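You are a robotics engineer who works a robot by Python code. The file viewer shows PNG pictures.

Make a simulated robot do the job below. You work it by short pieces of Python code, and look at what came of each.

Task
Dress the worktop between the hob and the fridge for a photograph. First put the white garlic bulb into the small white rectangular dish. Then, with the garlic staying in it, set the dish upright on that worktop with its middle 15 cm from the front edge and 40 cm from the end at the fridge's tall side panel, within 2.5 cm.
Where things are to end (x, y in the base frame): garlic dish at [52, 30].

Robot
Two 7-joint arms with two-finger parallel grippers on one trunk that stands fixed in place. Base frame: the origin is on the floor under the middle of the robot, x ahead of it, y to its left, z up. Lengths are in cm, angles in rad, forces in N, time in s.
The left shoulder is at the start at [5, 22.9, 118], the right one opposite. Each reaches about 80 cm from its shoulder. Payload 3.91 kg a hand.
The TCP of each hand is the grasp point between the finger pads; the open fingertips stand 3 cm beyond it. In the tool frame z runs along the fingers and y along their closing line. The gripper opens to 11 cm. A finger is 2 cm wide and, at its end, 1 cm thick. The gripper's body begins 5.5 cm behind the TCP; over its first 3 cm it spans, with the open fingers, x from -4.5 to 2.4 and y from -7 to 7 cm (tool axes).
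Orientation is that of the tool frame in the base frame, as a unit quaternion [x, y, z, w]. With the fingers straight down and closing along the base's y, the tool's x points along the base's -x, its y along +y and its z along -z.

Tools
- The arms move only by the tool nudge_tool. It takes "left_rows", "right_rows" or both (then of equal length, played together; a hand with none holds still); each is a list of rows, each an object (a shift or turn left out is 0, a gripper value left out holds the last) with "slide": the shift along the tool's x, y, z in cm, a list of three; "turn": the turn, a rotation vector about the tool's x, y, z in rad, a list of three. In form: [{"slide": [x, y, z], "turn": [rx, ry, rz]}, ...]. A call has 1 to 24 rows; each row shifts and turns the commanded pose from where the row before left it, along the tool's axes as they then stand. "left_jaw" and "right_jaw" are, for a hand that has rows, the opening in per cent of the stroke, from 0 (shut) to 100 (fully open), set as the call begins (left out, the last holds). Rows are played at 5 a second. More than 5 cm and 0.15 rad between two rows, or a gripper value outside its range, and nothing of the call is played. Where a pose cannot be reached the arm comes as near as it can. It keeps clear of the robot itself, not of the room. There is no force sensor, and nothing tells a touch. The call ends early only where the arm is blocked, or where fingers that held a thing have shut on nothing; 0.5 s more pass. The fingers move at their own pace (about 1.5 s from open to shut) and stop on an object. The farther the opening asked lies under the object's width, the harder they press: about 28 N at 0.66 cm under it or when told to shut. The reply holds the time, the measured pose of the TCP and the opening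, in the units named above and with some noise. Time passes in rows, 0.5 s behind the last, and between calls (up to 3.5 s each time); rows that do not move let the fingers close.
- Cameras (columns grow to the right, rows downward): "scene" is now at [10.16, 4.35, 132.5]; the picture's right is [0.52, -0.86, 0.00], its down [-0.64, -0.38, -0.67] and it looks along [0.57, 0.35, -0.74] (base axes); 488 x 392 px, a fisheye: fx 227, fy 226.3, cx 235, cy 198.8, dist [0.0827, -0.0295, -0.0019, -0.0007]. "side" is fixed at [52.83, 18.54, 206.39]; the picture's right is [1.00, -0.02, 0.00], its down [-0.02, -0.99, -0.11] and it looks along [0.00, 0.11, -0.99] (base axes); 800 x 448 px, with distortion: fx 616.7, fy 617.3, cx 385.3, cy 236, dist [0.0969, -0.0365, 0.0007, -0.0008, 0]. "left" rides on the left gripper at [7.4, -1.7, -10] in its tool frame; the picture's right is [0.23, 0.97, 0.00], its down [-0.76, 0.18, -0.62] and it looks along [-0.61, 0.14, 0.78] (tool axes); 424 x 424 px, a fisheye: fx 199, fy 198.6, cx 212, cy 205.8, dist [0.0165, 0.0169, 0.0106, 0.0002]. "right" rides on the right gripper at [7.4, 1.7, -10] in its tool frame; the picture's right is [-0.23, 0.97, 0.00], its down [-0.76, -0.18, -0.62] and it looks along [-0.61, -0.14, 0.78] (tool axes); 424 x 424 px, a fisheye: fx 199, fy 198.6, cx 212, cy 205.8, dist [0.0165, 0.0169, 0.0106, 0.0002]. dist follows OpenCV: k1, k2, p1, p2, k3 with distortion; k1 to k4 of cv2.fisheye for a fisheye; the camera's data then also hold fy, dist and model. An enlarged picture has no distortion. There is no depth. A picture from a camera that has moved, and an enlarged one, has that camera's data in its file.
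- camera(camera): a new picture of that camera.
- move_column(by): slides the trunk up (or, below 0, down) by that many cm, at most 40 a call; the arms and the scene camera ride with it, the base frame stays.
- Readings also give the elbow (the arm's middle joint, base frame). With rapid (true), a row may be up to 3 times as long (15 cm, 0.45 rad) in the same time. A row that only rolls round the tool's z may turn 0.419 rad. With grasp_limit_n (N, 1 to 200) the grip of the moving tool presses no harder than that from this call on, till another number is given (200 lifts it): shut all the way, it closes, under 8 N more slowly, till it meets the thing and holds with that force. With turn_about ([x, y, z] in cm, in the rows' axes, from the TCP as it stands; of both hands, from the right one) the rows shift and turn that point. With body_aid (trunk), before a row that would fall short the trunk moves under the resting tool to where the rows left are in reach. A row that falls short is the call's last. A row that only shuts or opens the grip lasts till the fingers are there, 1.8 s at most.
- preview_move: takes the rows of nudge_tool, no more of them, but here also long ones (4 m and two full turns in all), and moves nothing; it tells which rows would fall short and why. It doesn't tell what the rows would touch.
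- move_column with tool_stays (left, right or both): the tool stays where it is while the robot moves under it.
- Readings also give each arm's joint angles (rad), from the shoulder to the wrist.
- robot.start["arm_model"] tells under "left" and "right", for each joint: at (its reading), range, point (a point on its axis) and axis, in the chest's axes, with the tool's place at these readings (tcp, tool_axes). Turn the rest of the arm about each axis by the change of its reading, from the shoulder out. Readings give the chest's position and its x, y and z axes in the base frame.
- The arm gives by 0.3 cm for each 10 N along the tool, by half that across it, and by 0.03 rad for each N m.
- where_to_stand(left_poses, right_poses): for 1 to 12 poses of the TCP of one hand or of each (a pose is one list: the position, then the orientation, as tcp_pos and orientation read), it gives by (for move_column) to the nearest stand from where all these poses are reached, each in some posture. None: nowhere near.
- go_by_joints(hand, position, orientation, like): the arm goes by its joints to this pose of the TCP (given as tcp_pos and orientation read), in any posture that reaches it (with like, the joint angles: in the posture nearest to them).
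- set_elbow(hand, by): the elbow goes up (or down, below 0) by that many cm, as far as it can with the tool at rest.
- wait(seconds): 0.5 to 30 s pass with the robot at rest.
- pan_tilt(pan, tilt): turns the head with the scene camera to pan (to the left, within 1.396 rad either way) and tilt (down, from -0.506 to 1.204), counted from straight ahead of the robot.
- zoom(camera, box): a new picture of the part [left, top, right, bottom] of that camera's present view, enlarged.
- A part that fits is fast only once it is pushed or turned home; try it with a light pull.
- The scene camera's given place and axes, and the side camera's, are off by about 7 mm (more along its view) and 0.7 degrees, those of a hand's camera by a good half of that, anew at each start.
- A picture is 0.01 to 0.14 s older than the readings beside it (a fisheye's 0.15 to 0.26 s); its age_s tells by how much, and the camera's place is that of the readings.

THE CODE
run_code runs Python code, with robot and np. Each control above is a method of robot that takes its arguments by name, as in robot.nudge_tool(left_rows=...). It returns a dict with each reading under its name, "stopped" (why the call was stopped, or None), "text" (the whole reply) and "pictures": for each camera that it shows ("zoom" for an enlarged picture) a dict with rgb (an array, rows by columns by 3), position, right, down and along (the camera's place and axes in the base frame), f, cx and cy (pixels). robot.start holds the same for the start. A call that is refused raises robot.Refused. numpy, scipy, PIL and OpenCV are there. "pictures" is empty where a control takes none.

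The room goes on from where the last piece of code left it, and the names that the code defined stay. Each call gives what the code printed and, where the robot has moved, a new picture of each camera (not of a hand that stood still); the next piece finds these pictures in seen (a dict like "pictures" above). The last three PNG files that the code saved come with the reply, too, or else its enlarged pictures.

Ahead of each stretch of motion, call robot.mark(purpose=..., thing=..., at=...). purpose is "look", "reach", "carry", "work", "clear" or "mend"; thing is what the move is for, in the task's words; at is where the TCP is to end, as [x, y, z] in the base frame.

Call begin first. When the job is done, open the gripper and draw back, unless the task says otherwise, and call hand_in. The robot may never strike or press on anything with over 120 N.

Request:
begin()

```text
The code runs in /workdir/runs/start0.
time_s: 0.0
left_tcp_pos: [20.88, 28.43, 127.82]
left_orientation: [0.0, 1.0, 0.0, -0.001]
left_gripper_width: 10.97
left_joint angles: [0.367, 2.211, 0.497, 2.117, -0.531, 1.861, -2.382]
left_elbow: [-0.1, 47.41, 136.41]
right_tcp_pos: [41.05, 6.24, 121.91]
right_orientation: [-0.001, 1.0, 0.0, 0.0]
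right_gripper_width: 10.99
right_joint angles: [1.993, 0.005, -1.365, 1.255, -1.215, 1.881, -1.792]
right_elbow: [33.21, -20.96, 131.08]
trunk travel left (down, up): [-40.0, 10.3]
chest position: [0.08, -0.06, 117.98]
chest axes: [[1.0, 0.0004, 0.0], [-0.0004, 1.0, 0.0], [0.0, 0.0, 1.0]]
head pan, tilt: [0.541, 0.836]
at 0 s; pictures: scene, right, left, side
```

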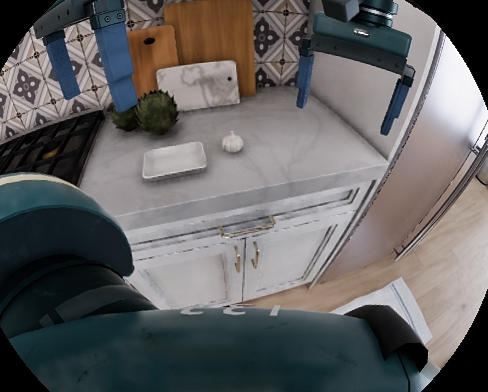

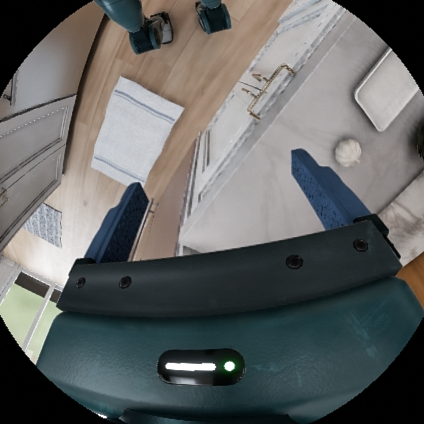

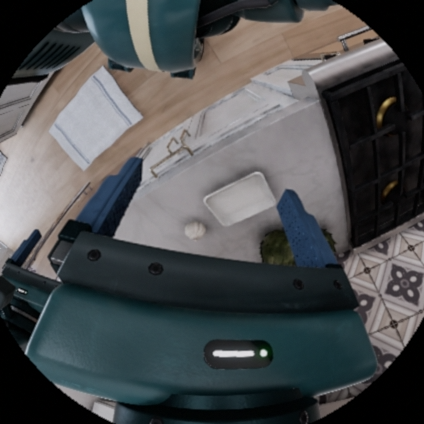

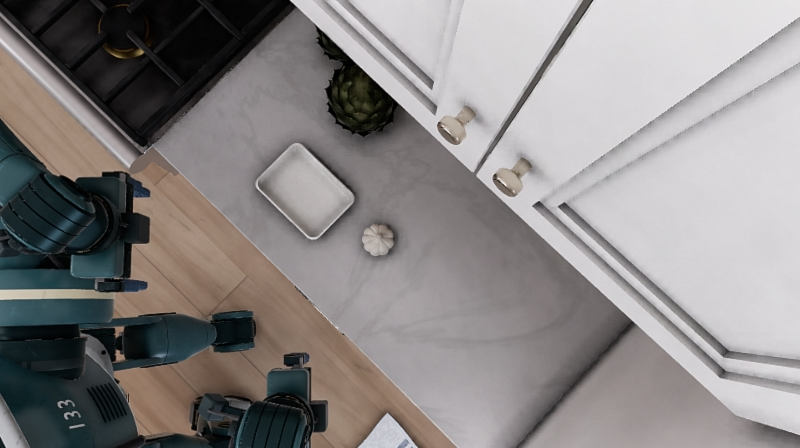

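```python
import pprint
s=robot.start
for k,v in s.items():
    if k!='pictures': print(k, v)
for k,p in s['pictures'].items():
    print(k,{a:(b if a!='rgb' else b.shape) for a,b in p.items()})
z1=robot.zoom(camera='side',box=[240,120,420,280])
z2=robot.zoom(camera='scene',box=[125,110,265,200])
for z in (z1,z2):
  for k,p in z['pictures'].items():
    print(k,{a:(b if a!='rgb' else b.shape) for a,b in p.items()})
```

```text
stopped None
text time_s: 0.0
left_tcp_pos: [20.88, 28.43, 127.82]
left_orientation: [0.0, 1.0, 0.0, -0.001]
left_gripper_width: 10.97
left_joint angles: [0.367, 2.211, 0.497, 2.117, -0.531, 1.861, -2.382]
left_elbow: [-0.1, 47.41, 136.41]
right_tcp_pos: [41.05, 6.24, 121.91]
right_orientation: [-0.001, 1.0, 0.0, 0.0]
right_gripper_width: 10.99
right_joint angles: [1.993, 0.005, -1.365, 1.255, -1.215, 1.881, -1.792]
right_elbow: [33.21, -20.96, 131.08]
trunk travel left (down, up): [-40.0, 10.3]
chest position: [0.08, -0.06, 117.98]
chest axes: [[1.0, 0.0004, 0.0], [-0.0004, 1.0, 0.0], [0.0, 0.0, 1.0]]
head pan, tilt: [0.541, 0.836]
time_s 0.0
left_tcp_pos [20.88, 28.43, 127.82]
left_orientation [0.0, 1.0, 0.0, -0.001]
left_gripper_width 10.97
left_joint angles [0.367, 2.211, 0.497, 2.117, -0.531, 1.861, -2.382]
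left_elbow [-0.1, 47.41, 136.41]
right_tcp_pos [41.05, 6.24, 121.91]
right_orientation [-0.001, 1.0, 0.0, 0.0]
right_gripper_width 10.99
right_joint angles [1.993, 0.005, -1.365, 1.255, -1.215, 1.881, -1.792]
right_elbow [33.21, -20.96, 131.08]
trunk travel left (down, up) [-40.0, 10.3]
chest position [0.08, -0.06, 117.98]
chest axes [[1.0, 0.0004, 0.0], [-0.0004, 1.0, 0.0], [0.0, 0.0, 1.0]]
head pan, tilt [0.541, 0.836]
arm_model {'left': {'at': [0.36617, 2.21133, 0.49724, 2.11778, -0.5311, 1.85982, -2.38255], 'range': [[-1.15192, 2.96706], [-0.40143, 2.56563], [-2.56563, 2.56563], [0.03491, 2.51327], [-2.86234, 2.86234], [-2.00713, 2.00713], [-3.00197, 3.00197]], 'point': [[5.0, 16.46, 0.0], [5.0, 22.9, 0.0], [3.01, 30.36, 5.19], [-0.27, 47.18, 18.64], [6.75, 41.92, 23.02], [20.94, 28.44, 28.8], [20.92, 28.44, 23.3]], 'axis': [[0.0, -1.0, 0.0], [0.9337, 0.0, 0.3581], [0.214, -0.8018, -0.558], [0.6977, 0.5253, -0.4872], [-0.6953, 0.6605, -0.2836], [0.6891, 0.7247, -0.0017], [0.0022, 0.0002, 1.0]], 'slides': [False, False, False, False, False, False, False], 'tcp': [20.89, 28.44, 9.8], 'tool_axes': [[-1.0, 0.0012, 0.0022], [0.0012, 1.0, -0.0002], [-0.0022, -0.0002, -1.0]]}, 'right': {'at': [1.99334, 0.00506, -1.36502, 1.25419, -1.21527, 1.88146, -1.79228], 'range': [[-1.15192, 2.96706], [-0.40143, 2.56563], [-2.56563, 2.56563], [0.03491, 2.51327], [-2.86234, 2.86234], [-2.00713, 2.00713], [-3.00197, 3.00197]], 'point': [[5.0, -16.46, 0.0], [5.0, -22.9, 0.0], [13.48, -22.95, 3.81], [33.12, -21.1, 13.09], [36.9, -12.8, 16.69], [41.15, 6.15, 22.95], [41.15, 6.15, 17.45]], 'axis': [[0.0, -1.0, 0.0], [0.41, 0.0, -0.9121], [0.9121, -0.005, 0.41], [-0.4023, -0.2042, 0.8924], [0.2085, 0.9287, 0.3066], [-0.9757, 0.219, 0.0002], [0.0, 0.0009, -1.0]], 'slides': [False, False, False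, False, False, False, False], 'tcp': [41.15, 6.16, 3.95], 'tool_axes': [[-1.0, -0.0008, 0.0], [-0.0008, 1.0, 0.0009], [0.0, 0.0009, -1.0]]}}
scene {'position': array([ 10.16,   4.35, 132.5 ]), 'right': array([ 0.5152, -0.8571,  0.    ]), 'down': array([-0.6359, -0.3822, -0.6705]), 'along': array([ 0.5747,  0.3454, -0.7419]), 'f': 227.0, 'cx': 235.0, 'cy': 198.8, 'fy': 226.3, 'dist': array([ 0.0827, -0.0295, -0.0019, -0.0007]), 'model': 'fisheye', 'age_s': 0.213, 'rgb': (392, 488, 3)}
right {'position': array([ 33.9 ,   7.98, 131.9 ]), 'right': array([0.2265, 0.974 , 0.0014]), 'down': array([ 0.7612, -0.1779,  0.6236]), 'along': array([ 0.6076, -0.1402, -0.7818]), 'f': 199.0, 'cx': 212.0, 'cy': 205.8, 'fy': 198.6, 'dist': array([0.0165, 0.0169, 0.0106, 0.0002]), 'model': 'fisheye', 'age_s': 0.225, 'rgb': (424, 424, 3)}
left {'position': array([ 13.58,  26.79, 137.69]), 'right': array([-0.2252,  0.9743, -0.001 ]), 'down': array([0.7629, 0.177 , 0.6218]), 'along': array([ 0.606 ,  0.1392, -0.7832]), 'f': 199.0, 'cx': 212.0, 'cy': 205.8, 'fy': 198.6, 'dist': array([0.0165, 0.0169, 0.0106, 0.0002]), 'model': 'fisheye', 'age_s': 0.199, 'rgb': (424, 424, 3)}
side {'position': array([ 52.83,  18.54, 206.39]), 'right': array([ 0.9997, -0.0229,  0.    ]), 'down': array([-0.0227, -0.9934, -0.1126]), 'along': array([ 0.0026,  0.1126, -0.9936]), 'f': 616.7, 'cx': 385.3, 'cy': 236.0, 'fy': 617.3, 'dist': array([ 0.0969, -0.0365,  0.0007, -0.0008,  0.    ]), 'model': 'radial', 'age_s': 0.035, 'rgb': (448, 800, 3)}
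zoom {'position': array([ 52.83,  18.54, 206.39]), 'right': array([ 0.9997, -0.0229,  0.    ]), 'down': array([-0.0227, -0.9934, -0.1126]), 'along': array([ 0.0026,  0.1126, -0.9936]), 'f': 1732.3, 'cx': 554.0, 'cy': 324.5, 'age_s': 0.035, 'rgb': (448, 800, 3)}
zoom {'position': array([ 10.16,   4.35, 132.5 ]), 'right': array([ 0.5152, -0.8571,  0.    ]), 'down': array([-0.6359, -0.3822, -0.6705]), 'along': array([ 0.5747,  0.3454, -0.7419]), 'f': 718.8, 'cx': 388.3, 'cy': 399.1, 'age_s': 0.213, 'rgb': (488, 488, 3)}
at 0 s; pictures: 002_zoom.png, 003_zoom.png
```

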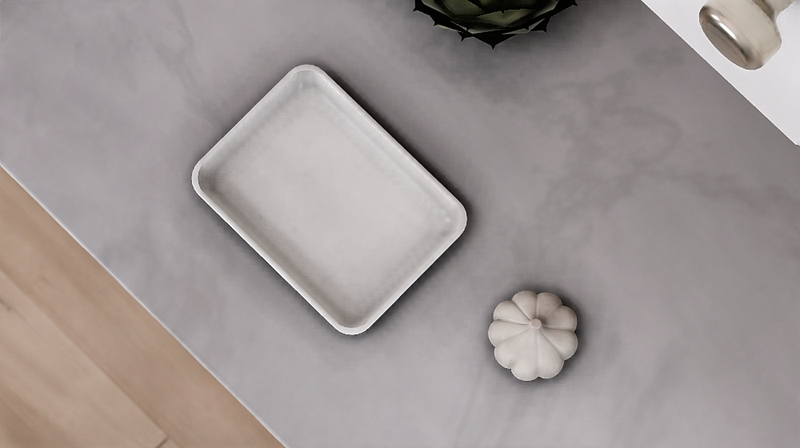

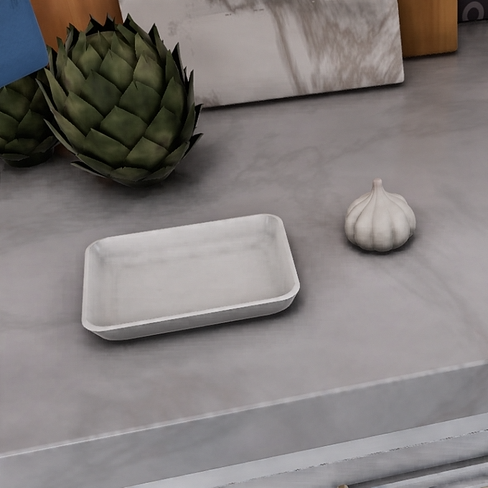

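```python
import cv2
from scipy.spatial.transform import Rotation as R
from PIL import Image
np.set_printoptions(precision=2,suppress=True)
def ray(p,uv):
    K=np.array([[p['f'],0,p['cx']],[0,p.get('fy',p['f']),p['cy']],[0,0,1.]])
    pt=np.array([[uv]],float)
    m=p.get('model')
    if m=='fisheye': n=cv2.fisheye.undistortPoints(pt,K,np.array(p['dist'],float))[0,0]
    elif m=='radial': n=cv2.undistortPoints(pt,K,np.array(p['dist'],float))[0,0]
    else: n=np.array([(uv[0]-p['cx'])/K[0,0],(uv[1]-p['cy'])/K[1,1]])
    d=n[0]*np.array(p['right'])+n[1]*np.array(p['down'])+np.array(p['along'])
    return np.array(p['position'],float),d/np.linalg.norm(d)
def proj(p,X):
    X=np.atleast_2d(X).astype(float)-p['position']
    c=np.stack([X@p['right'],X@p['down'],X@p['along']],1)
    K=np.array([[p['f'],0,p['cx']],[0,p.get('fy',p['f']),p['cy']],[0,0,1.]])
    m=p.get('model')
    if m=='fisheye': return cv2.fisheye.projectPoints(c[None],np.zeros(3),np.zeros(3),K,np.array(p['dist'],float))[0][0]
    return cv2.projectPoints(c,np.zeros(3),np.zeros(3),K,np.array(p['dist'],float) if m=='radial' else None)[0][:,0]
def tri(*obs):
    A=np.zeros((3,3));b=np.zeros(3);rs=[ray(p,uv) for p,uv in obs]
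    for o,d in rs:
        M=np.eye(3)-np.outer(d,d);A+=M;b+=M@o
    X=np.linalg.solve(A,b)
    return X,[round(float(np.linalg.norm(np.cross(X-o,d))),2) for o,d in rs]
def onz(p,uv,z):
    o,d=ray(p,uv);return o+d*(z-o[2])/d[2]
ZS=z1['pictures']['zoom'];ZC=z2['pictures']['zoom']
print('garlic tip',tri((ZS,(535,324)),(ZC,(377.5,181))))
print('garlic c',tri((ZS,(533,336)),(ZC,(380,222))))
for a,b in [((308,65),(88,244)),((467,219),(279,215)),((352,335),(298,293)),((192,179),(86,329))]:
    print(tri((ZS,a),(ZC,b)))
z3=robot.zoom(camera='right',box=[320,30,424,180]);ZR=z3['pictures']['zoom']
z4=robot.zoom(camera='left',box=[170,150,290,260]);ZL=z4['pictures']['zoom']
z5=robot.zoom(camera='scene',box=[220,60,420,240]);ZC2=z5['pictures']['zoom']
```

```text
garlic tip (array([ 51.94,  30.37, 102.91]), [0.05, 0.05])
garlic c (array([51.76, 30.04, 99.45]), [0.07, 0.07])
(array([37.78, 47.68, 99.41]), [0.21, 0.21])
(array([47.89, 37.28, 99.84]), [0.08, 0.08])
(array([ 40.66,  30.17, 100.  ]), [0.07, 0.07])
(array([30.6 , 40.38, 99.64]), [0.07, 0.07])
at 0 s; pictures: 004_zoom.png, 005_zoom.png, 006_zoom.png
```

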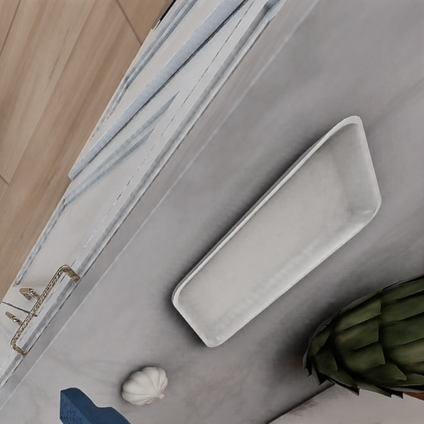

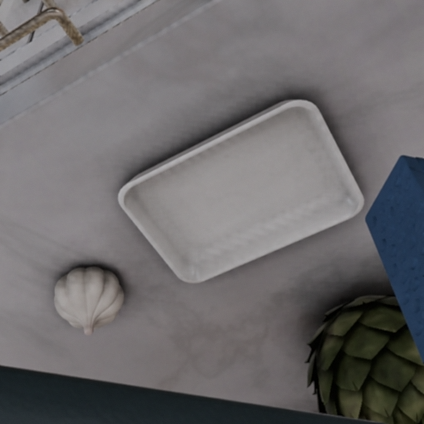

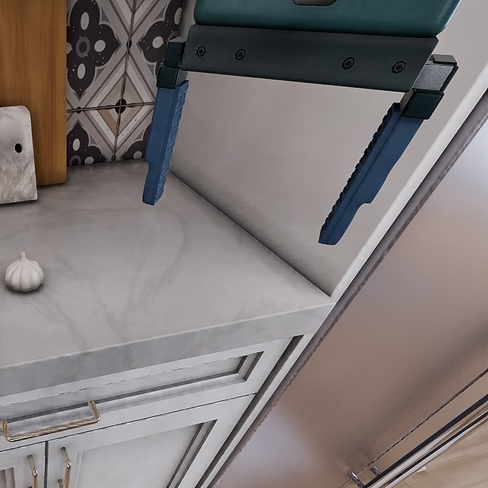

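```python
print('garlic tip',tri((ZS,(535,324)),(ZC,(377.5,181)),(ZL,(87.5,332)),(ZR,(162,396))))
print('garlic tip LR',tri((ZL,(87.5,332)),(ZR,(162,396))))
print('garlic c',tri((ZS,(533,336)),(ZC,(380,222)),(ZL,(89,296)),(ZR,(144,386))))
for a,b,c,d in [((308,65),(88,244),(363,206),(381,207)),((467,219),(279,215),(190,282),(210,347)),((352,335),(298,293),(119,194),(172,298)),((192,179),(86,329),(308,100),(358,116))]:
    print(tri((ZS,a),(ZC,b),(ZL,c),(ZR,d)),tri((ZL,c),(ZR,d)))
za=robot.zoom(camera='scene',box=[135,130,215,190])['pictures']['zoom']
zb=robot.zoom(camera='scene',box=[205,115,260,165])['pictures']['zoom']
zc=robot.zoom(camera='side',box=[250,135,360,245])['pictures']['zoom']
```

```text
garlic tip (array([ 51.84,  30.76, 103.54]), [0.52, 0.69, 0.46, 0.7])
garlic tip LR (array([ 51.47,  31.09, 104.21]), [0.0, 0.0])
garlic c (array([51.69, 30.52, 99.99]), [0.61, 0.66, 0.5, 0.72])
(array([ 37.6 ,  47.74, 100.5 ]), [0.68, 0.82, 0.6, 0.79]) (array([ 37.21,  47.62, 101.58]), [0.15, 0.15])
(array([ 47.81,  37.71, 100.38]), [0.45, 0.74, 0.69, 0.52]) (array([ 47.68,  38.19, 100.74]), [0.17, 0.17])
(array([ 40.66,  30.65, 100.48]), [0.47, 0.72, 0.62, 0.59]) (array([ 40.54,  31.12, 100.92]), [0.1, 0.1])
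(array([ 30.66,  40.7 , 100.66]), [0.6, 0.96, 0.6, 0.86]) (array([ 30.58,  41.03, 101.47]), [0.04, 0.04])
at 0 s; pictures: 007_zoom.png, 008_zoom.png, 009_zoom.png
```

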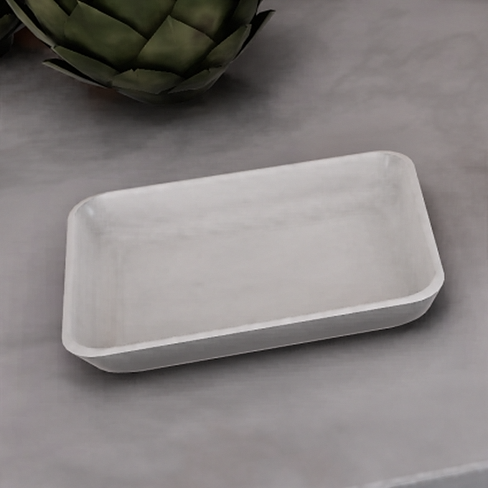

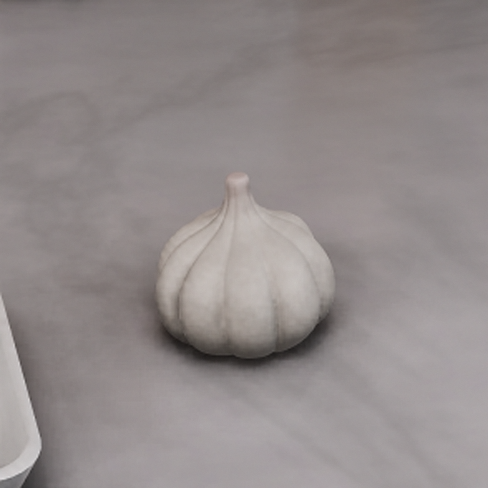

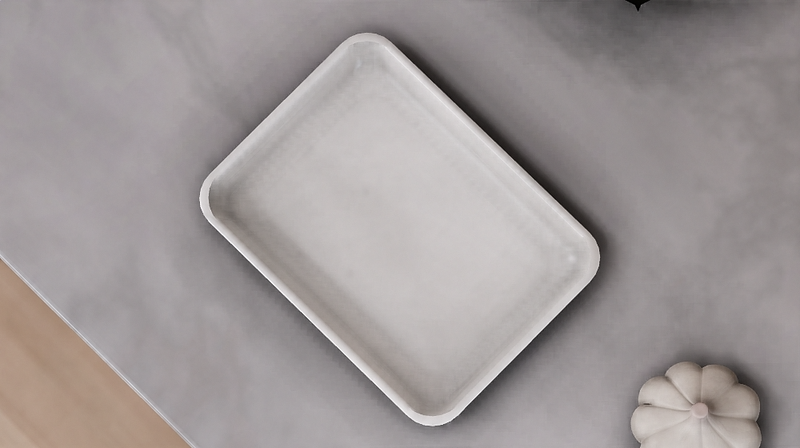

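```python
def up(p,box,k,name):
    im=Image.fromarray(np.asarray(p['rgb']).astype(np.uint8)).crop(box)
    im=im.resize((im.width*k,im.height*k),Image.BICUBIC);im.save(name)
for z in (100.5,):
    for uv in [(215,167),(335,47),(395,47),(588,230),(588,286),(465,410),(402,413),(215,229)]:
        print(uv,onz(zc,uv,z))
S0=s['pictures']
def plane(p,a,b):
    o,d1=ray(p,a);_,d2=ray(p,b);n=np.cross(d1,d2);n/=np.linalg.norm(n);return n,n@o
for z in (96,97,98,99):
    print(z,'side',onz(ZS,(0,163),z),onz(ZS,(284,447),z),'scene',onz(ZC,(0,455),z),onz(ZC,(487,361),z),'corner',onz(ZC2,(335,301),z),onz(ZC2,(170,171),z))
    print('   panel side',onz(S0['side'],(633,325),z),onz(S0['side'],(521,446),z))
up(za,(40,270,200,400),5,'a.png');up(za,(330,220,470,350),5,'b.png')
zd=robot.zoom(camera='right',box=[345,70,400,140])['pictures']['zoom']
up(zd,(0,0,424,424),2,'c.png')
```

```text
(215, 167) [ 31.48  41.54 100.5 ]
(335, 47) [ 36.64  46.68 100.5 ]
(395, 47) [ 39.21  46.62 100.5 ]
(588, 230) [ 47.38  38.44 100.5 ]
(588, 286) [ 47.34  36.03 100.5 ]
(465, 410) [ 42.05  30.84 100.5 ]
(402, 413) [ 39.38  30.77 100.5 ]
(215, 229) [ 31.48  38.85 100.5 ]
96 side [17.46 42.41 96.  ] [35.77 23.6  96.  ] scene [21.51 40.14 96.  ] [45.25 17.16 96.  ] corner [ 74.46 -10.62  96.  ] [109.79  25.68  96.  ]
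   panel side [96.01 14.45 96.  ] [75.51 -5.58 96.  ]
97 side [17.78 42.19 97.  ] [35.92 23.56 97.  ] scene [21.2  39.16 97.  ] [44.29 16.81 97.  ] corner [ 72.7  -10.21  97.  ] [107.06  25.1   97.  ]
   panel side [95.62 14.49 97.  ] [75.31 -5.36 97.  ]
98 side [18.1  41.97 98.  ] [36.08 23.51 98.  ] scene [20.89 38.18 98.  ] [43.33 16.46 98.  ] corner [70.94 -9.8  98.  ] [104.33  24.52  98.  ]
   panel side [95.23 14.53 98.  ] [75.1  -5.14 98.  ]
99 side [18.42 41.76 99.  ] [36.23 23.46 99.  ] scene [20.58 37.2  99.  ] [42.37 16.11 99.  ] corner [69.18 -9.39 99.  ] [101.6   23.93  99.  ]
   panel side [94.84 14.56 99.  ] [74.9  -4.92 99.  ]
at 0 s; pictures: a.png, b.png, c.png
```

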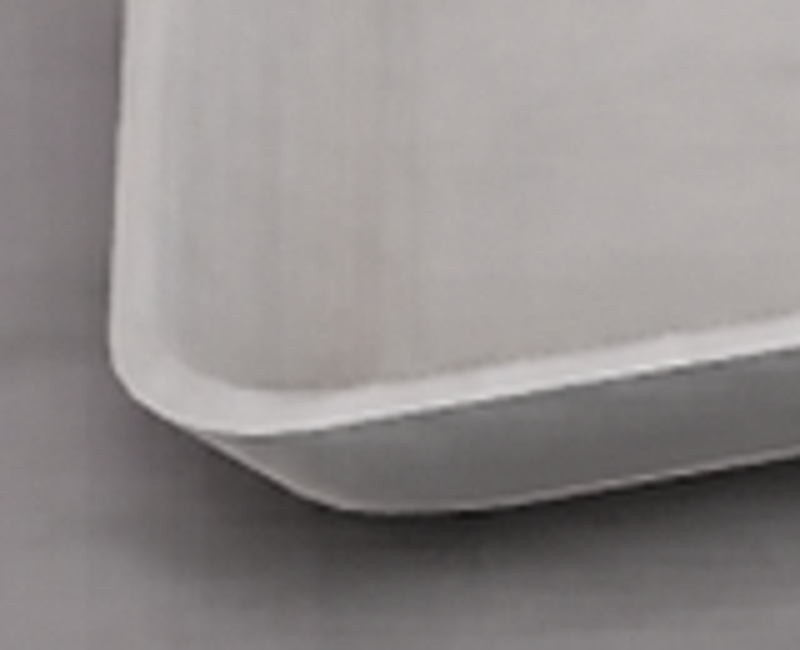

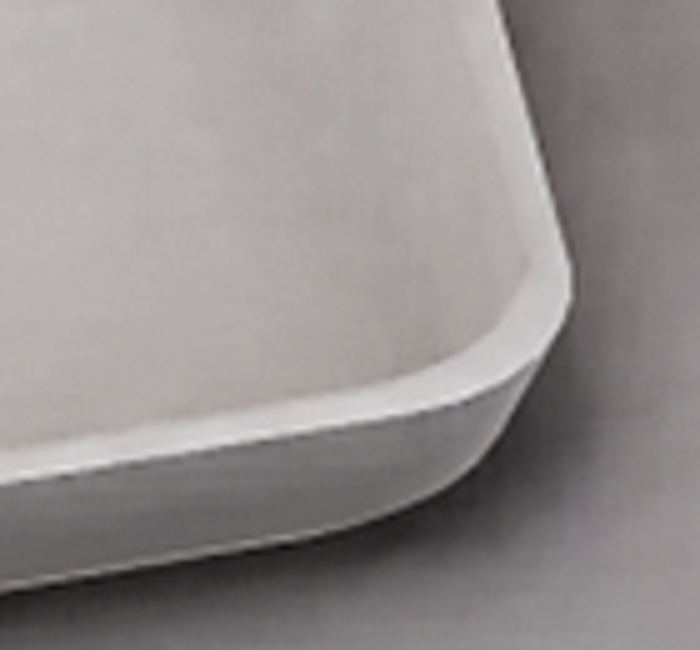

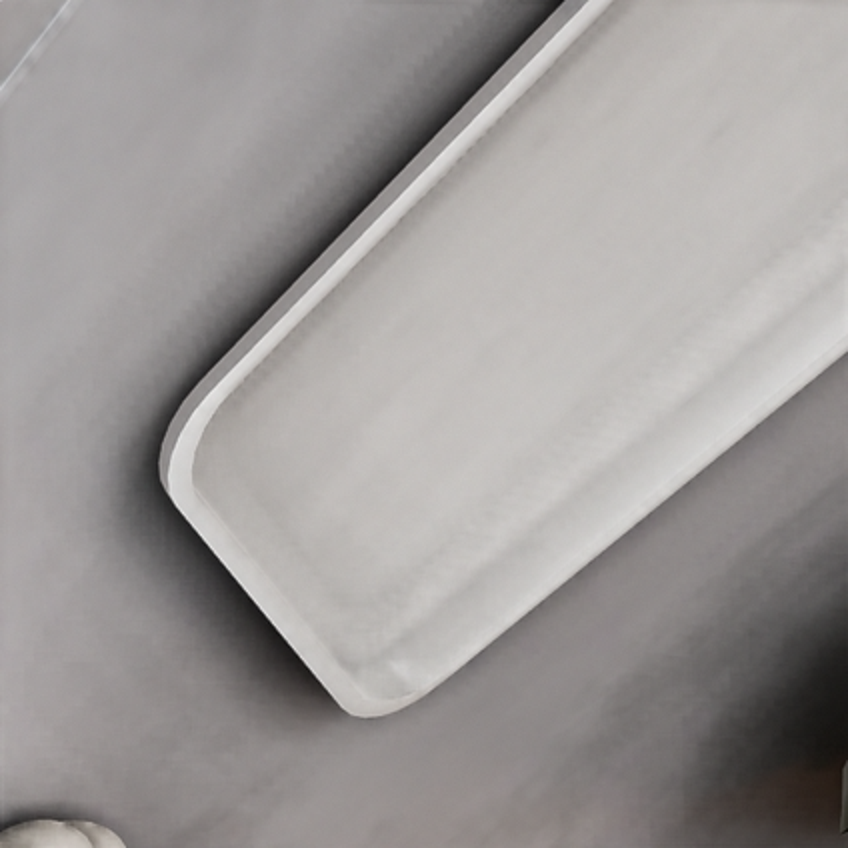

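```python
U=np.array([1,-1,0])/2**.5;V=np.array([1,1,0])/2**.5;Z=np.array([0,0,1.])
def uvz(X): return np.array([X@U,X@V,X[2]])
def rect(p,z,c,half=(10,8),res=0.025):
    us=np.arange(-half[0],half[0],res);vs=np.arange(half[1],-half[1],-res)
    G=np.array([c[0],c[1],z])+us[None,:,None]*U+vs[:,None,None]*V
    q=proj(p,G.reshape(-1,3)).reshape(len(vs),len(us),2).astype(np.float32)
    return cv2.remap(np.asarray(p['rgb']).astype(np.uint8),q[...,0],q[...,1],cv2.INTER_CUBIC)
ze=robot.zoom(camera='left',box=[198,160,283,235])['pictures']['zoom']
c0=(39.3,38.9)
ims=[rect(p,100.5,c0) for p in (za,zc,zd,ze)]
Image.fromarray(np.vstack([np.hstack(ims[:2]),np.hstack(ims[2:])])).save('a.png')
for p in (za,zc,zd,ze): print(uvz(p['position'])-uvz(np.array([*c0,100.5])))
```

```text
[  3.83 -45.04  32.  ]
[ 23.96  -4.83 105.89]
[ 18.05 -25.68  31.4 ]
[ -9.62 -26.75  37.19]
at 0 s; pictures: a.png
```

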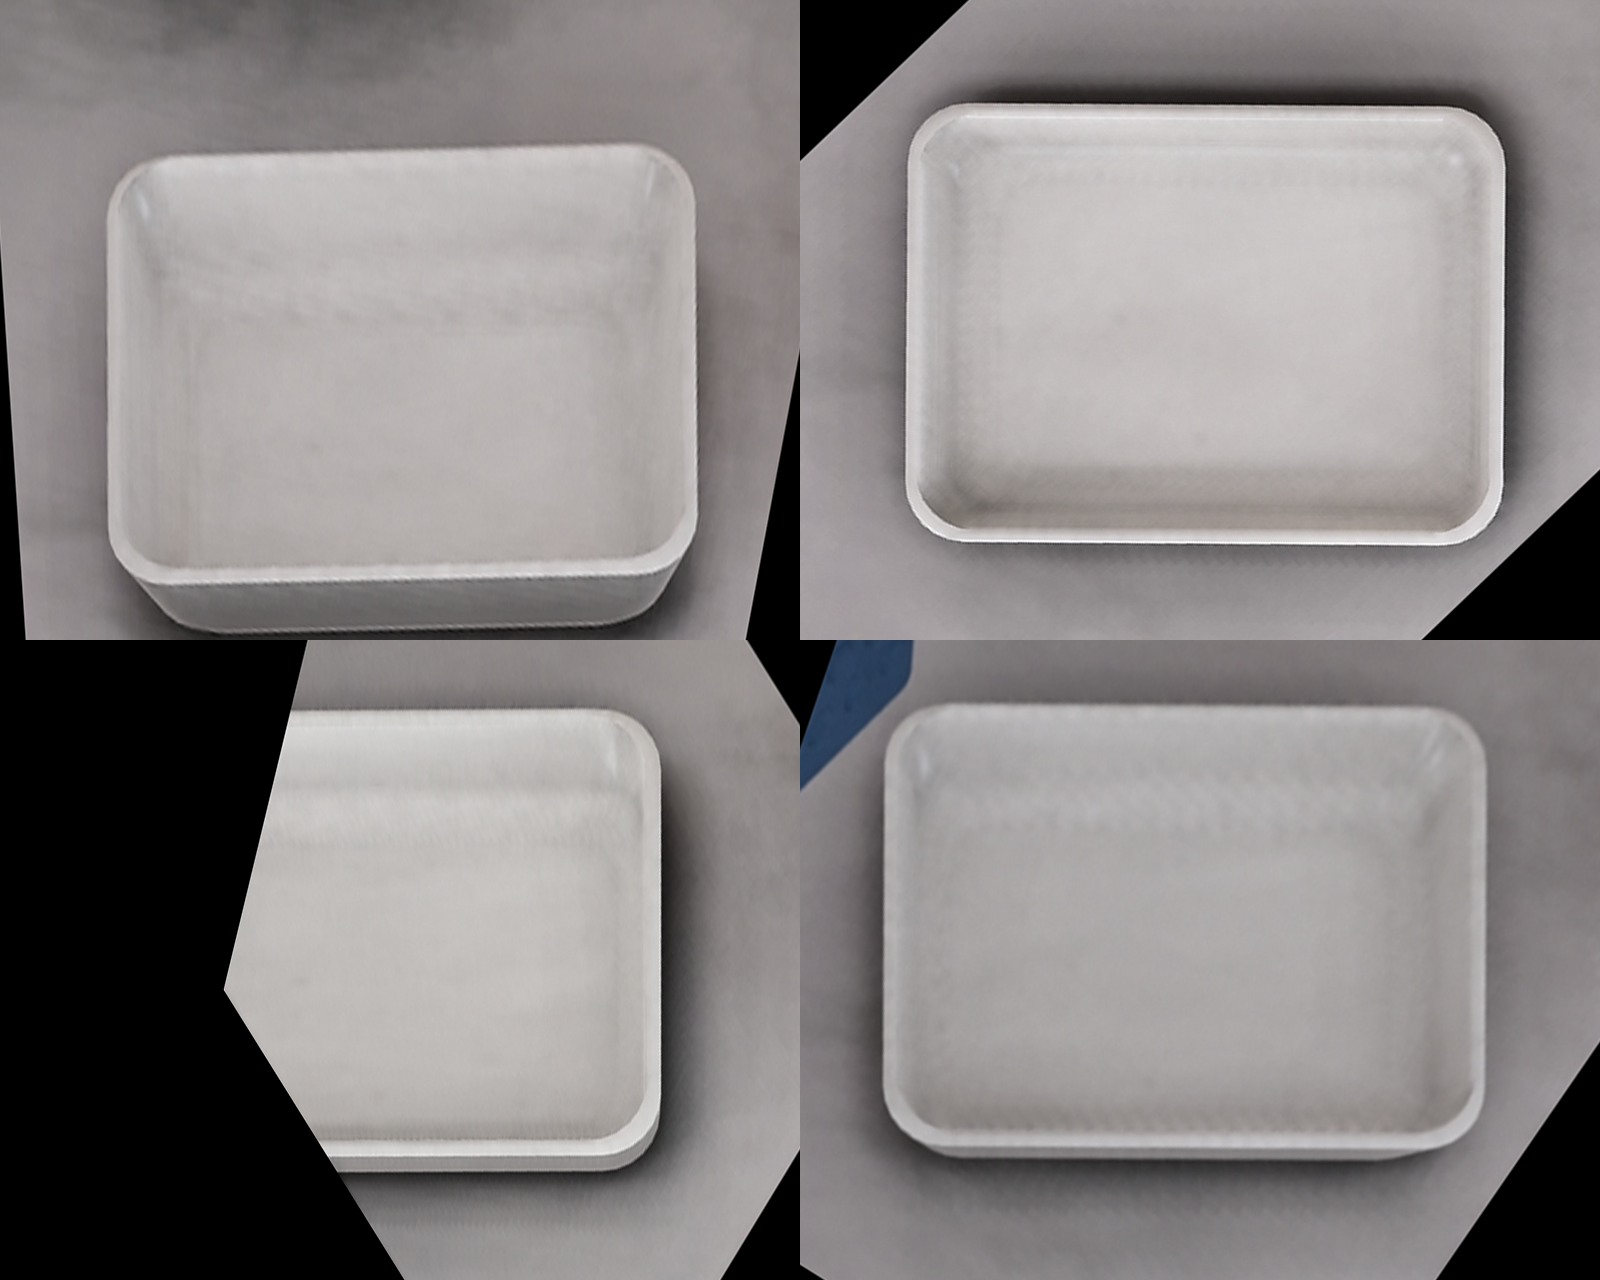

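```python
from scipy.spatial.transform import Slerp
from scipy.interpolate import PchipInterpolator
R0=R.from_quat([0,1,0,0])
def ori(yaw,tilt=0):  # tilt: fingers lean to point toward +V
    return R.from_rotvec(np.radians(tilt)*U)*R.from_euler('z',yaw,degrees=True)*R0
print(ori(135,23).as_matrix())
def rows_of(p0,r0,poses):
    out=[]
    for p,r in poses:
        out.append({'slide':[float(x) for x in r0.inv().apply(np.array(p,float)-p0)],'turn':[float(x) for x in (r0.inv()*r).as_rotvec()]})
        p0,r0=np.array(p,float),r
    return out
cmd=[np.array(s['left_tcp_pos']),R.from_quat(s['left_orientation'])]
seq=[((51.7,30.7,110),ori(60)),((51.7,30.7,102.5),ori(60)),((51.7,30.7,108),ori(60)),((39.3,39,108),ori(80)),((39.3,39,103),ori(80)),((39.3,39,110),ori(80)),((33.5,33.2,107),ori(135,23)),((35.2,34.9,102.6),ori(135,23)),((35.2,34.9,106),ori(135,23)),((47.9,25.9,106),ori(135,23)),((47.9,25.9,102.6),ori(135,23)),((40,30,115),ori(135,10))]
r=robot.preview_move(left_rows=rows_of(*cmd,seq));print(r['text'])
```

```text
[[ 0.71 -0.65  0.28]
 [-0.71 -0.65  0.28]
 [-0.   -0.39 -0.92]]
every row is in reach
at 0 s; pictures: scene, side
```

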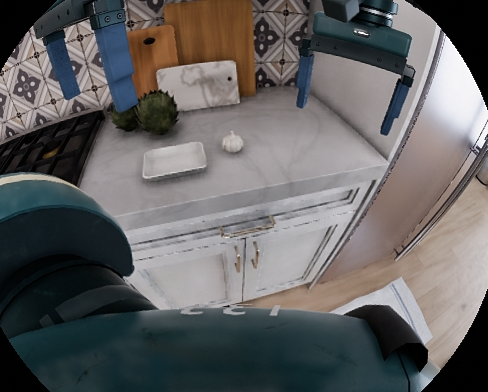

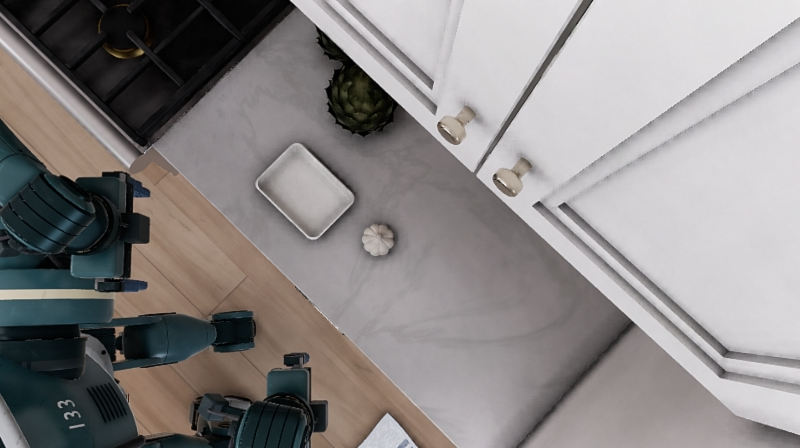

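```python
def path(way,step=3.5,rstep=0.12,nmin=2):
    P=np.array([cmd[0]]+[np.array(w[0],float) for w in way]);Rs=R.concatenate([cmd[1]]+[w[1] for w in way])
    seg=[max(np.linalg.norm(P[i+1]-P[i])/step,(Rs[i].inv()*Rs[i+1]).magnitude()/rstep,1e-3) for i in range(len(way))]
    t=np.r_[0,np.cumsum(seg)];f=PchipInterpolator(t,P);g=Slerp(t,Rs)
    n=max(nmin,int(np.ceil(t[-1]*1.2)))
    x=np.linspace(0,1,n+1)[1:];x=np.clip((0.45*x+0.55*(3*x*x-2*x**3))*t[-1],0,t[-1])
    return [(f(a),g(a)) for a in x]
def go(way,jaw=None,step=3.5,rstep=0.12,nmin=2,**kw):
    ps=path(way,step,rstep,nmin);rows=rows_of(*cmd,ps)
    if jaw is not None: kw['left_jaw']=float(jaw)
    r=robot.nudge_tool(left_rows=rows,**kw)
    cmd[0],cmd[1]=ps[-1]
    print(len(rows),'rows',r['text']);print('cmd',cmd[0],np.round(cmd[1].as_quat(),3).tolist(),'stopped',r['stopped'])
    return r
print(tri((S0['side'],(360,97)),(S0['scene'],(157,112))))
robot.mark(purpose='reach',thing='white garlic bulb',at=[51.6,30.7,109.5])
r1=go([((40,30,119),ori(38)),((51.6,30.7,109.5),ori(62))],jaw=80)
```

```text
(array([ 49.34,  53.99, 104.28]), [0.0, 0.0])
13 rows time_s: 3.1
left_tcp_pos: [51.58, 30.55, 109.38]
left_orientation: [-0.516, 0.857, 0.003, -0.002]
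left_gripper_width: 8.82
left_joint angles: [-0.836, 2.445, 0.721, 1.44, -0.979, 1.37, -1.616]
left_elbow: [24.15, 41.86, 133.18]
right_tcp_pos: [41.05, 6.22, 121.91]
right_orientation: [-0.001, 1.0, 0.0, 0.0]
right_gripper_width: 10.99
right_joint angles: [1.993, 0.005, -1.365, 1.255, -1.216, 1.881, -1.792]
right_elbow: [33.21, -20.96, 131.08]
left joints allow a turn about the tool's z of: [1.396, -4.712]
trunk travel left (down, up): [-40.0, 10.3]
chest position: [0.08, -0.08, 118.0]
chest axes: [[1.0, 0.0, 0.0], [0.0, 1.0, 0.0002], [0.0, -0.0002, 1.0]]
head pan, tilt: [0.541, 0.836]
cmd [ 51.6  30.7 109.5] [-0.515, 0.857, 0.0, 0.0] stopped None
at 3 s; pictures: scene, left, side
```

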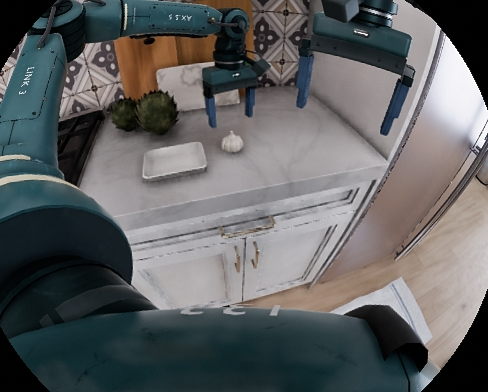

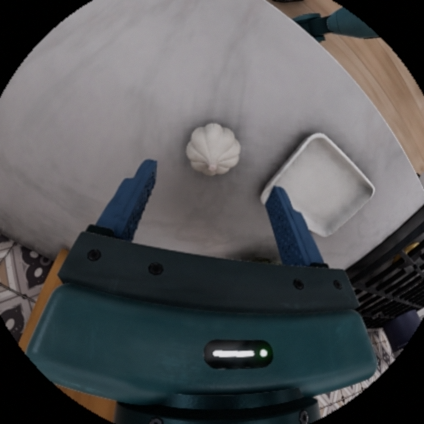

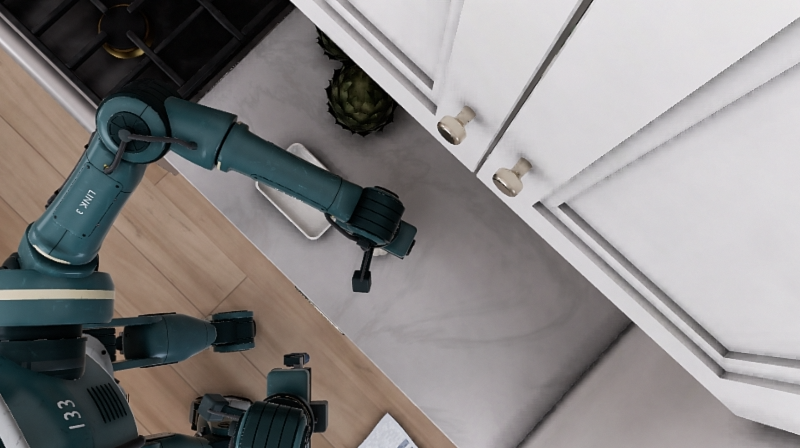

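```python
L1=seen['left']
g1=robot.zoom(camera='left',box=[168,105,258,195])['pictures']['zoom']
d1=robot.zoom(camera='left',box=[255,120,385,250])['pictures']['zoom']
c1=robot.zoom(camera='scene',box=[190,75,275,160])['pictures']['zoom']
```

```text
at 3 s; pictures: 016_zoom.png, 017_zoom.png, 018_zoom.png
```

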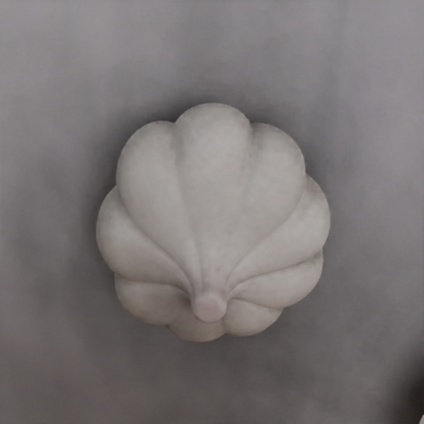

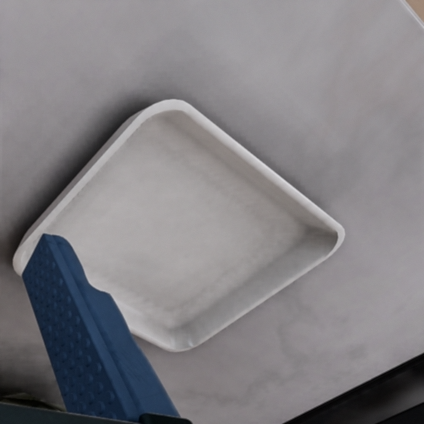

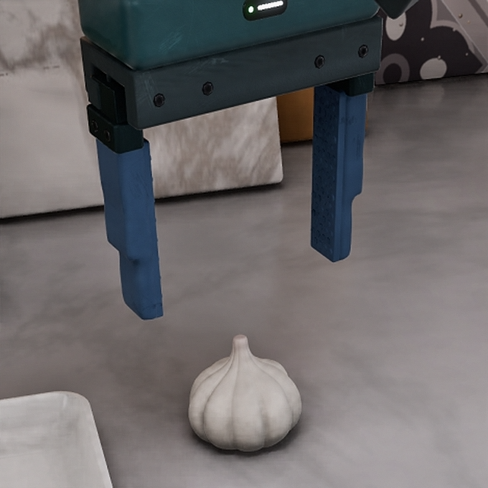

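```python
def tool(r): return np.array(r['left_tcp_pos']),R.from_quat(r['left_orientation']),r['left_gripper_width']
def overlay(p,r,box,k,name=None):
    t,Q,w=tool(r)
    im=np.array(Image.fromarray(np.asarray(p['rgb']).astype(np.uint8)).crop(box).resize(((box[2]-box[0])*k,(box[3]-box[1])*k),Image.BICUBIC))
    for sg in (1,-1):
        for x in (-1,1):
            for y in (0,1):
                q=(proj(p,t+Q.apply([x,sg*(w/2+y),3]))[0]-box[:2]+.5)*k
                cv2.circle(im,(int(q[0]),int(q[1])),3,(255,0,0) if y==0 else (255,255,0),-1)
    if name: Image.fromarray(im).save(name)
    return im
overlay(c1,r1,(80,180,380,360),4,'a.png')
f1=robot.zoom(camera='left',box=[115,80,315,280])['pictures']['zoom']
overlay(f1,r1,(0,100,424,320),3,'b.png')
Image.fromarray(rect(d1,100.5,c0)).save('c.png')
print(tri((g1,(209,306)),(ZL,(87.5,332)),(ZR,(162,396))))
print(tri((g1,(209,306)),(c1,(240,338))))
```

```text
(array([ 51.69,  31.17, 104.02]), [0.1, 0.06, 0.12])
(array([ 52.02,  31.05, 103.03]), [0.55, 0.55])
at 3 s; pictures: a.png, b.png, c.png
```

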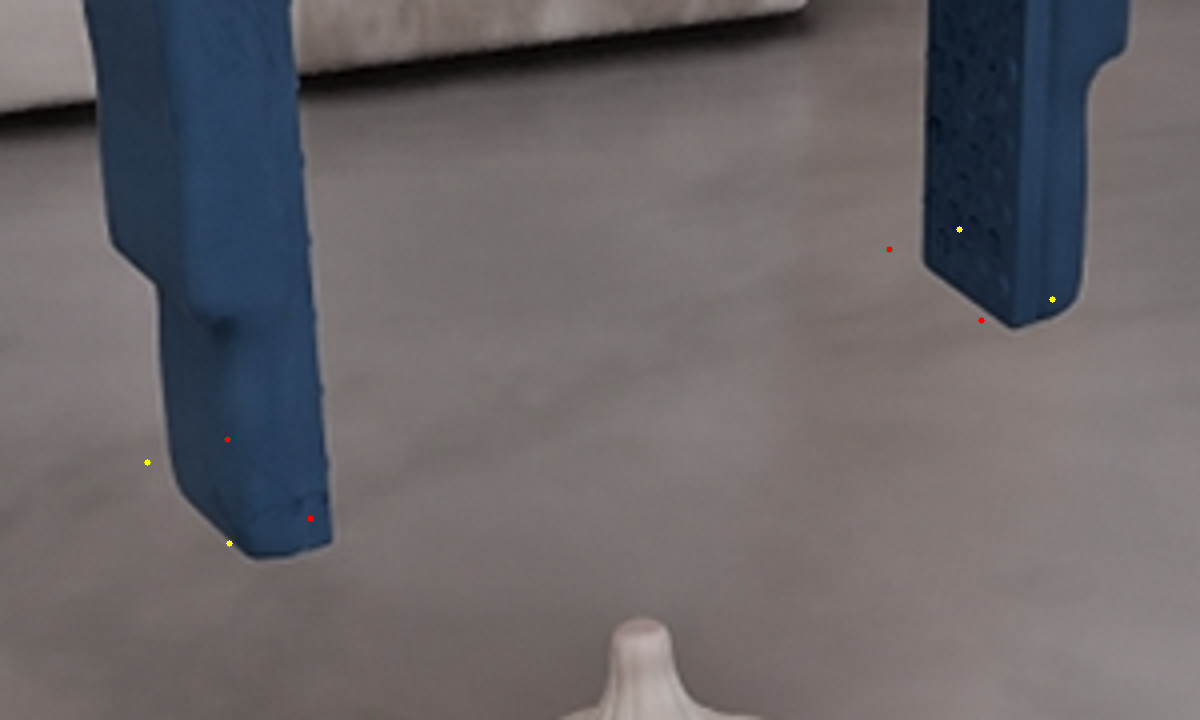

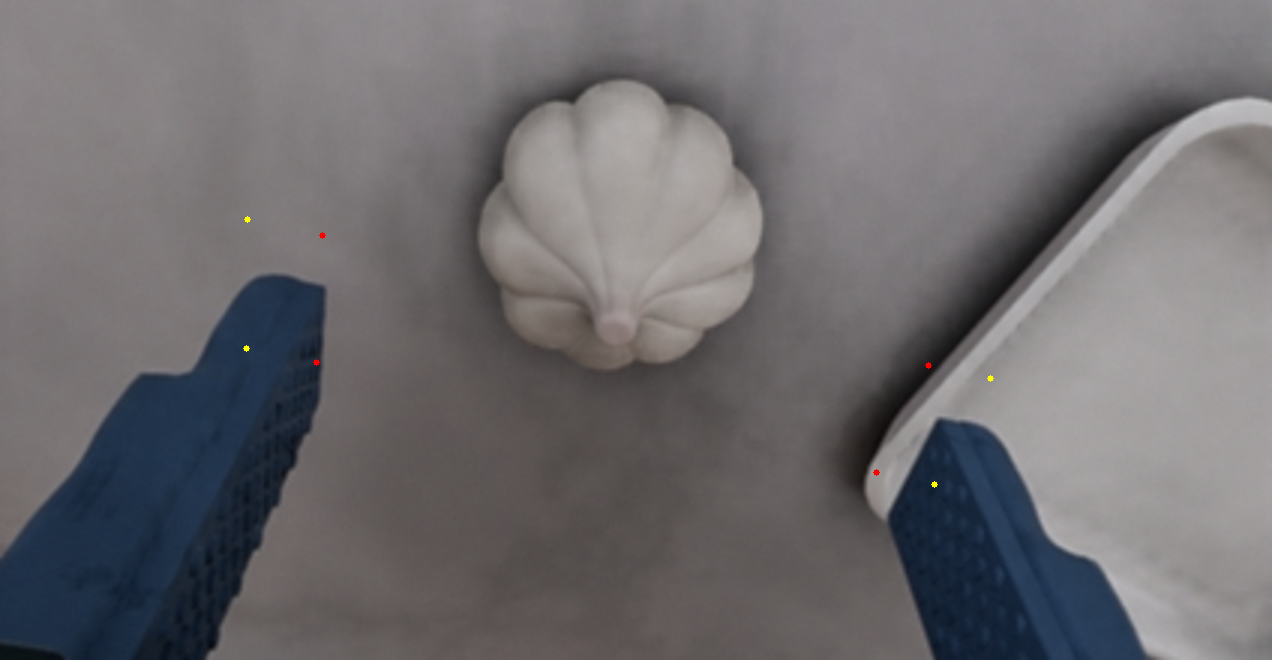

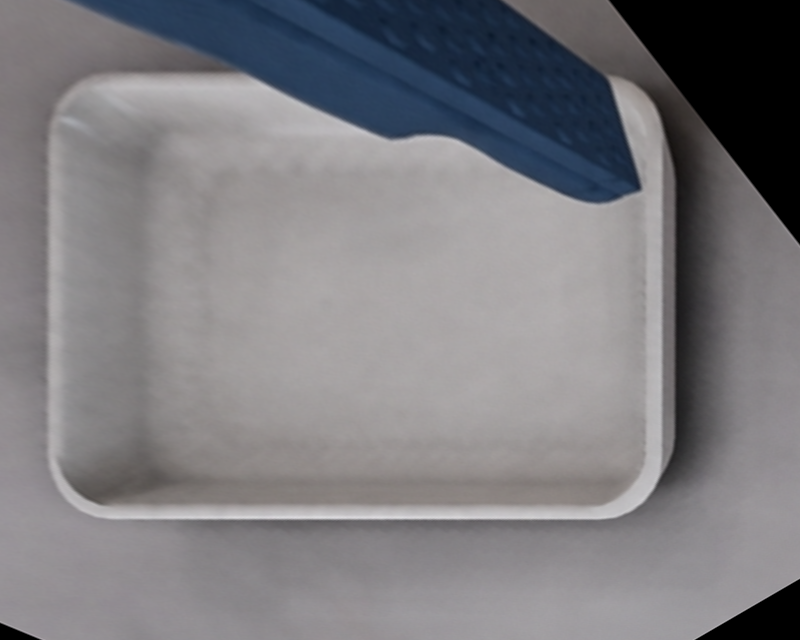

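```python
from scipy.optimize import least_squares
def corr(p,e):
    M=np.stack([p['right'],p['down'],p['along']],1);M2=M@R.from_rotvec(e[3:]).as_matrix()
    q=dict(p);q['position']=p['position']+M@e[:3];q['right'],q['down'],q['along']=M2.T;return q
def unrect(p,px,z=100.5,c=c0): return proj(p,np.array([*c,z])+(-10+px[0]*.025)*U+(8-px[1]*.025)*V)[0]
rim=[]
for cam,p,pts in [('scene',za,[(107,230),(108,520),(695,220),(698,500),(200,155),(620,143),(200,585),(620,574)]),
 ('side',zc,[(108,180),(106,480),(706,180),(704,480),(180,103),(630,107),(180,542),(630,546)]),
 ('right',zd,[(661,140),(660,450),(300,70),(590,69),(340,516),(590,515)]),
 ('left',ze,[(85,140),(83,440),(687,140),(685,440),(160,63),(610,67),(160,506),(610,510)]),
 ('left',d1,[(49,140),(48,450),(663,170),(662,450),(120,73),(230,73),(130,519),(590,520)])]:
    rim+=[(cam,p,unrect(p,x)) for x in pts]
tipo=[('side',ZS,(535,324)),('scene',c1,(240,337.5)),('left',ZL,(87.5,332)),('right',ZR,(162,396)),('left',g1,(209,306))]
t,Q,w=tool(r1)
def fp(r,x,sg):
    t,Q,w=tool(r);return t+Q.apply([x,sg*w/2,3])
fing=[('scene',c1,(80+333/4-.5,180+543/4-.5),fp(r1,1,1)),('scene',c1,(80+1015/4-.5,180+329/4-.5),fp(r1,1,-1)),('scene',c1,(80+923/4-.5,180+262/4-.5),fp(r1,-1,-1)),
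 ('left',f1,(326/3-.5,100+287/3-.5),fp(r1,1,-1)),('left',f1,(939/3-.5,100+418/3-.5),fp(r1,1,1)),('left',f1,(888/3-.5,100+519/3-.5),fp(r1,-1,1)),('left',f1,(319/3-.5,100+407/3-.5),fp(r1,-1,-1))]
edge=[('side',ZS,(0,163)),('side',ZS,(284,447)),('scene',ZC,(0,455)),('scene',ZC,(487,361)),('left',ZL,(0,124)),('left',ZL,(220,0)),('left',d1,(403,0)),('left',d1,(423,24))]
cams=['scene','side','left','right']
def unpack(x): return {c:x[6*i:6*i+6] for i,c in enumerate(cams)},x[24:30],x[30:33],x[33:36]
def res(x):
    E,D,G,T=unpack(x);o=[]
    for c in cams:
        k=1 if c in('scene','side') else .6
        o+=list(E[c][:3]/(k*np.array([.6,.6,.9])))+list(E[c][3:]/(k*.011))
    u=np.array([np.cos(D[3]),np.sin(D[3]),0]);v=np.cross(Z,u)
    for c,p,uv in rim:
        X=onz(corr(p,E[c]),uv,D[2])-D[:3];o.append(max(abs(X@u)-D[4],abs(X@v)-D[5])/.08)
    for c,p,uv in tipo:
        a,d=ray(corr(p,E[c]),uv);o+=list(np.cross(G-a,d)/.1)
    for c,p,uv,X in fing:
        a,d=ray(corr(p,E[c]),uv);o+=list(np.cross(X-a,d)/.1)
    for c,p,uv in edge:
        X=onz(corr(p,E[c]),uv,T[0]);o.append((X[0]*np.cos(T[1])+X[1]*np.sin(T[1])-T[2])/.15)
    return np.array(o)
x0=np.r_[np.zeros(24),39.3,39,100.5,-np.pi/4,7.5,5.5,51.7,30.7,103.5,98.4,np.pi/4,42.3]
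sol=least_squares(res,x0);E,D,G,T=unpack(sol.x)
sd=np.sqrt(np.diag(np.linalg.inv(sol.jac.T@sol.jac)))
print(sol.cost,len(sol.fun));print({c:(E[c][:3],np.degrees(E[c][3:])) for c in cams});print('dish',D,np.degrees(D[3]),sd[24:30]);print('tip',G,sd[30:33]);print('table',T,np.degrees(T[1]),sd[33:]);print(sol.fun)
C=lambda p,c:corr(p,E[c])
gc=tri((C(ZS,'side'),(533,336)),(C(g1,'left'),(213,222)),(C(c1,'scene'),(245,405)));print('garlic centre',gc)
print('diam',234/g1['f']*((gc[0]-g1['position'])@g1['along']))
print('corner',onz(C(ZC2,'scene'),(335,301),T[0]),onz(C(S0['side'],'side'),(521,446),T[0]),onz(C(S0['side'],'side'),(633,325),T[0]))
```

```text
8.712011394633187 106
{'scene': (array([-0.22, -0.27,  0.18]), array([-0.03, -0.45,  0.81])), 'side': (array([-0.03, -0.06,  0.22]), array([ 0.3 , -0.06, -0.28])), 'left': (array([-0.04, -0.73,  0.12]), array([-0.11, -0.25, -0.32])), 'right': (array([-0.3 , -0.15,  0.57]), array([ 0.1 , -0.26, -0.05]))}
dish [ 39.12  39.34 100.16  -0.79   7.51   5.5 ] -45.05257048883952 [0.07 0.06 0.1  0.   0.03 0.02]
tip [ 51.84  30.88 103.13] [0.09 0.08 0.13]
table [98.02  0.78 42.63] 44.66739963168584 [0.15 0.01 0.11]
[-0.36 -0.44  0.2  -0.05 -0.71  1.28 -0.05 -0.11  0.24  0.47 -0.09 -0.45
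 -0.1  -2.03  0.23 -0.28 -0.65 -0.84 -0.84 -0.4   1.05  0.25 -0.69 -0.14
  0.01 -0.01 -0.12  0.41  0.    0.16  0.32 -0.2  -0.12 -0.15 -0.05 -0.06
  0.37 -0.11 -0.27  0.15  0.29 -0.29 -0.17  0.09  0.14 -0.11 -0.25  0.12
 -0.07 -0.36 -0.02 -0.06 -0.12  0.2   0.52 -0.1   0.03  0.21 -0.22 -0.05
 -0.05 -0.06  0.23  0.02  0.   -0.16  0.01 -0.22 -0.04  0.19 -0.02  0.43
 -0.23  0.08 -0.32  0.08 -0.    0.43  0.43  1.06 -0.06 -0.1  -0.19 -0.3
  0.1  -0.43  0.29 -0.5  -0.07  0.59 -0.03 -0.14  0.2   0.28  0.22 -0.11
 -0.24 -0.18 -0.26 -0.66 -0.25  0.4  -0.51  0.65  0.36  0.27]
garlic centre (array([51.66, 30.56, 99.52]), [0.03, 0.04, 0.01])
diam 5.692328443144797
corner [69.6  -9.06 98.02] [75.08 -4.3  98.02] [95.08 15.4  98.02]
at 3 s; pictures: none, as the robot has not moved
```

```python
def grip(jaw,**kw):
    r=robot.nudge_tool(left_rows=[{'slide':[0,0,0]}],left_jaw=float(jaw),**kw);print(r['left_tcp_pos'],r['left_orientation'],r['left_gripper_width'],r['stopped']);return r
robot.mark(purpose='reach',thing='white garlic bulb',at=[51.7,30.75,101.9])
r2=go([((51.72,30.78,101.9),ori(62))],step=2.2)
r3=grip(0,grasp_limit_n=14)
c2=robot.zoom(camera='scene',box=[190,90,275,175])['pictures']['zoom']
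```

```text
5 rows time_s: 4.5
left_tcp_pos: [51.75, 30.59, 101.85]
left_orientation: [-0.514, 0.858, 0.003, -0.001]
left_gripper_width: 8.82
left_joint angles: [-0.951, 2.44, 0.67, 1.494, -1.037, 1.196, -1.587]
left_elbow: [25.88, 42.11, 130.78]
right_tcp_pos: [41.06, 6.24, 121.91]
right_orientation: [-0.001, 1.0, -0.001, 0.0]
right_gripper_width: 10.99
right_joint angles: [1.993, 0.005, -1.365, 1.255, -1.215, 1.881, -1.792]
right_elbow: [33.21, -20.96, 131.08]
left joints allow a turn about the tool's z of: [1.396, -4.712]
trunk travel left (down, up): [-40.0, 10.3]
chest position: [0.09, -0.06, 118.0]
chest axes: [[1.0, 0.0, -0.0001], [0.0, 1.0, 0.0], [0.0001, 0.0, 1.0]]
head pan, tilt: [0.541, 0.836]
cmd [ 51.72  30.78 101.9 ] [-0.515, 0.857, 0.0, 0.0] stopped None
[51.73, 30.63, 101.74] [-0.515, 0.857, 0.0, -0.001] 5.47 None
at 7 s; pictures: scene, left, side, 022_zoom.png
```

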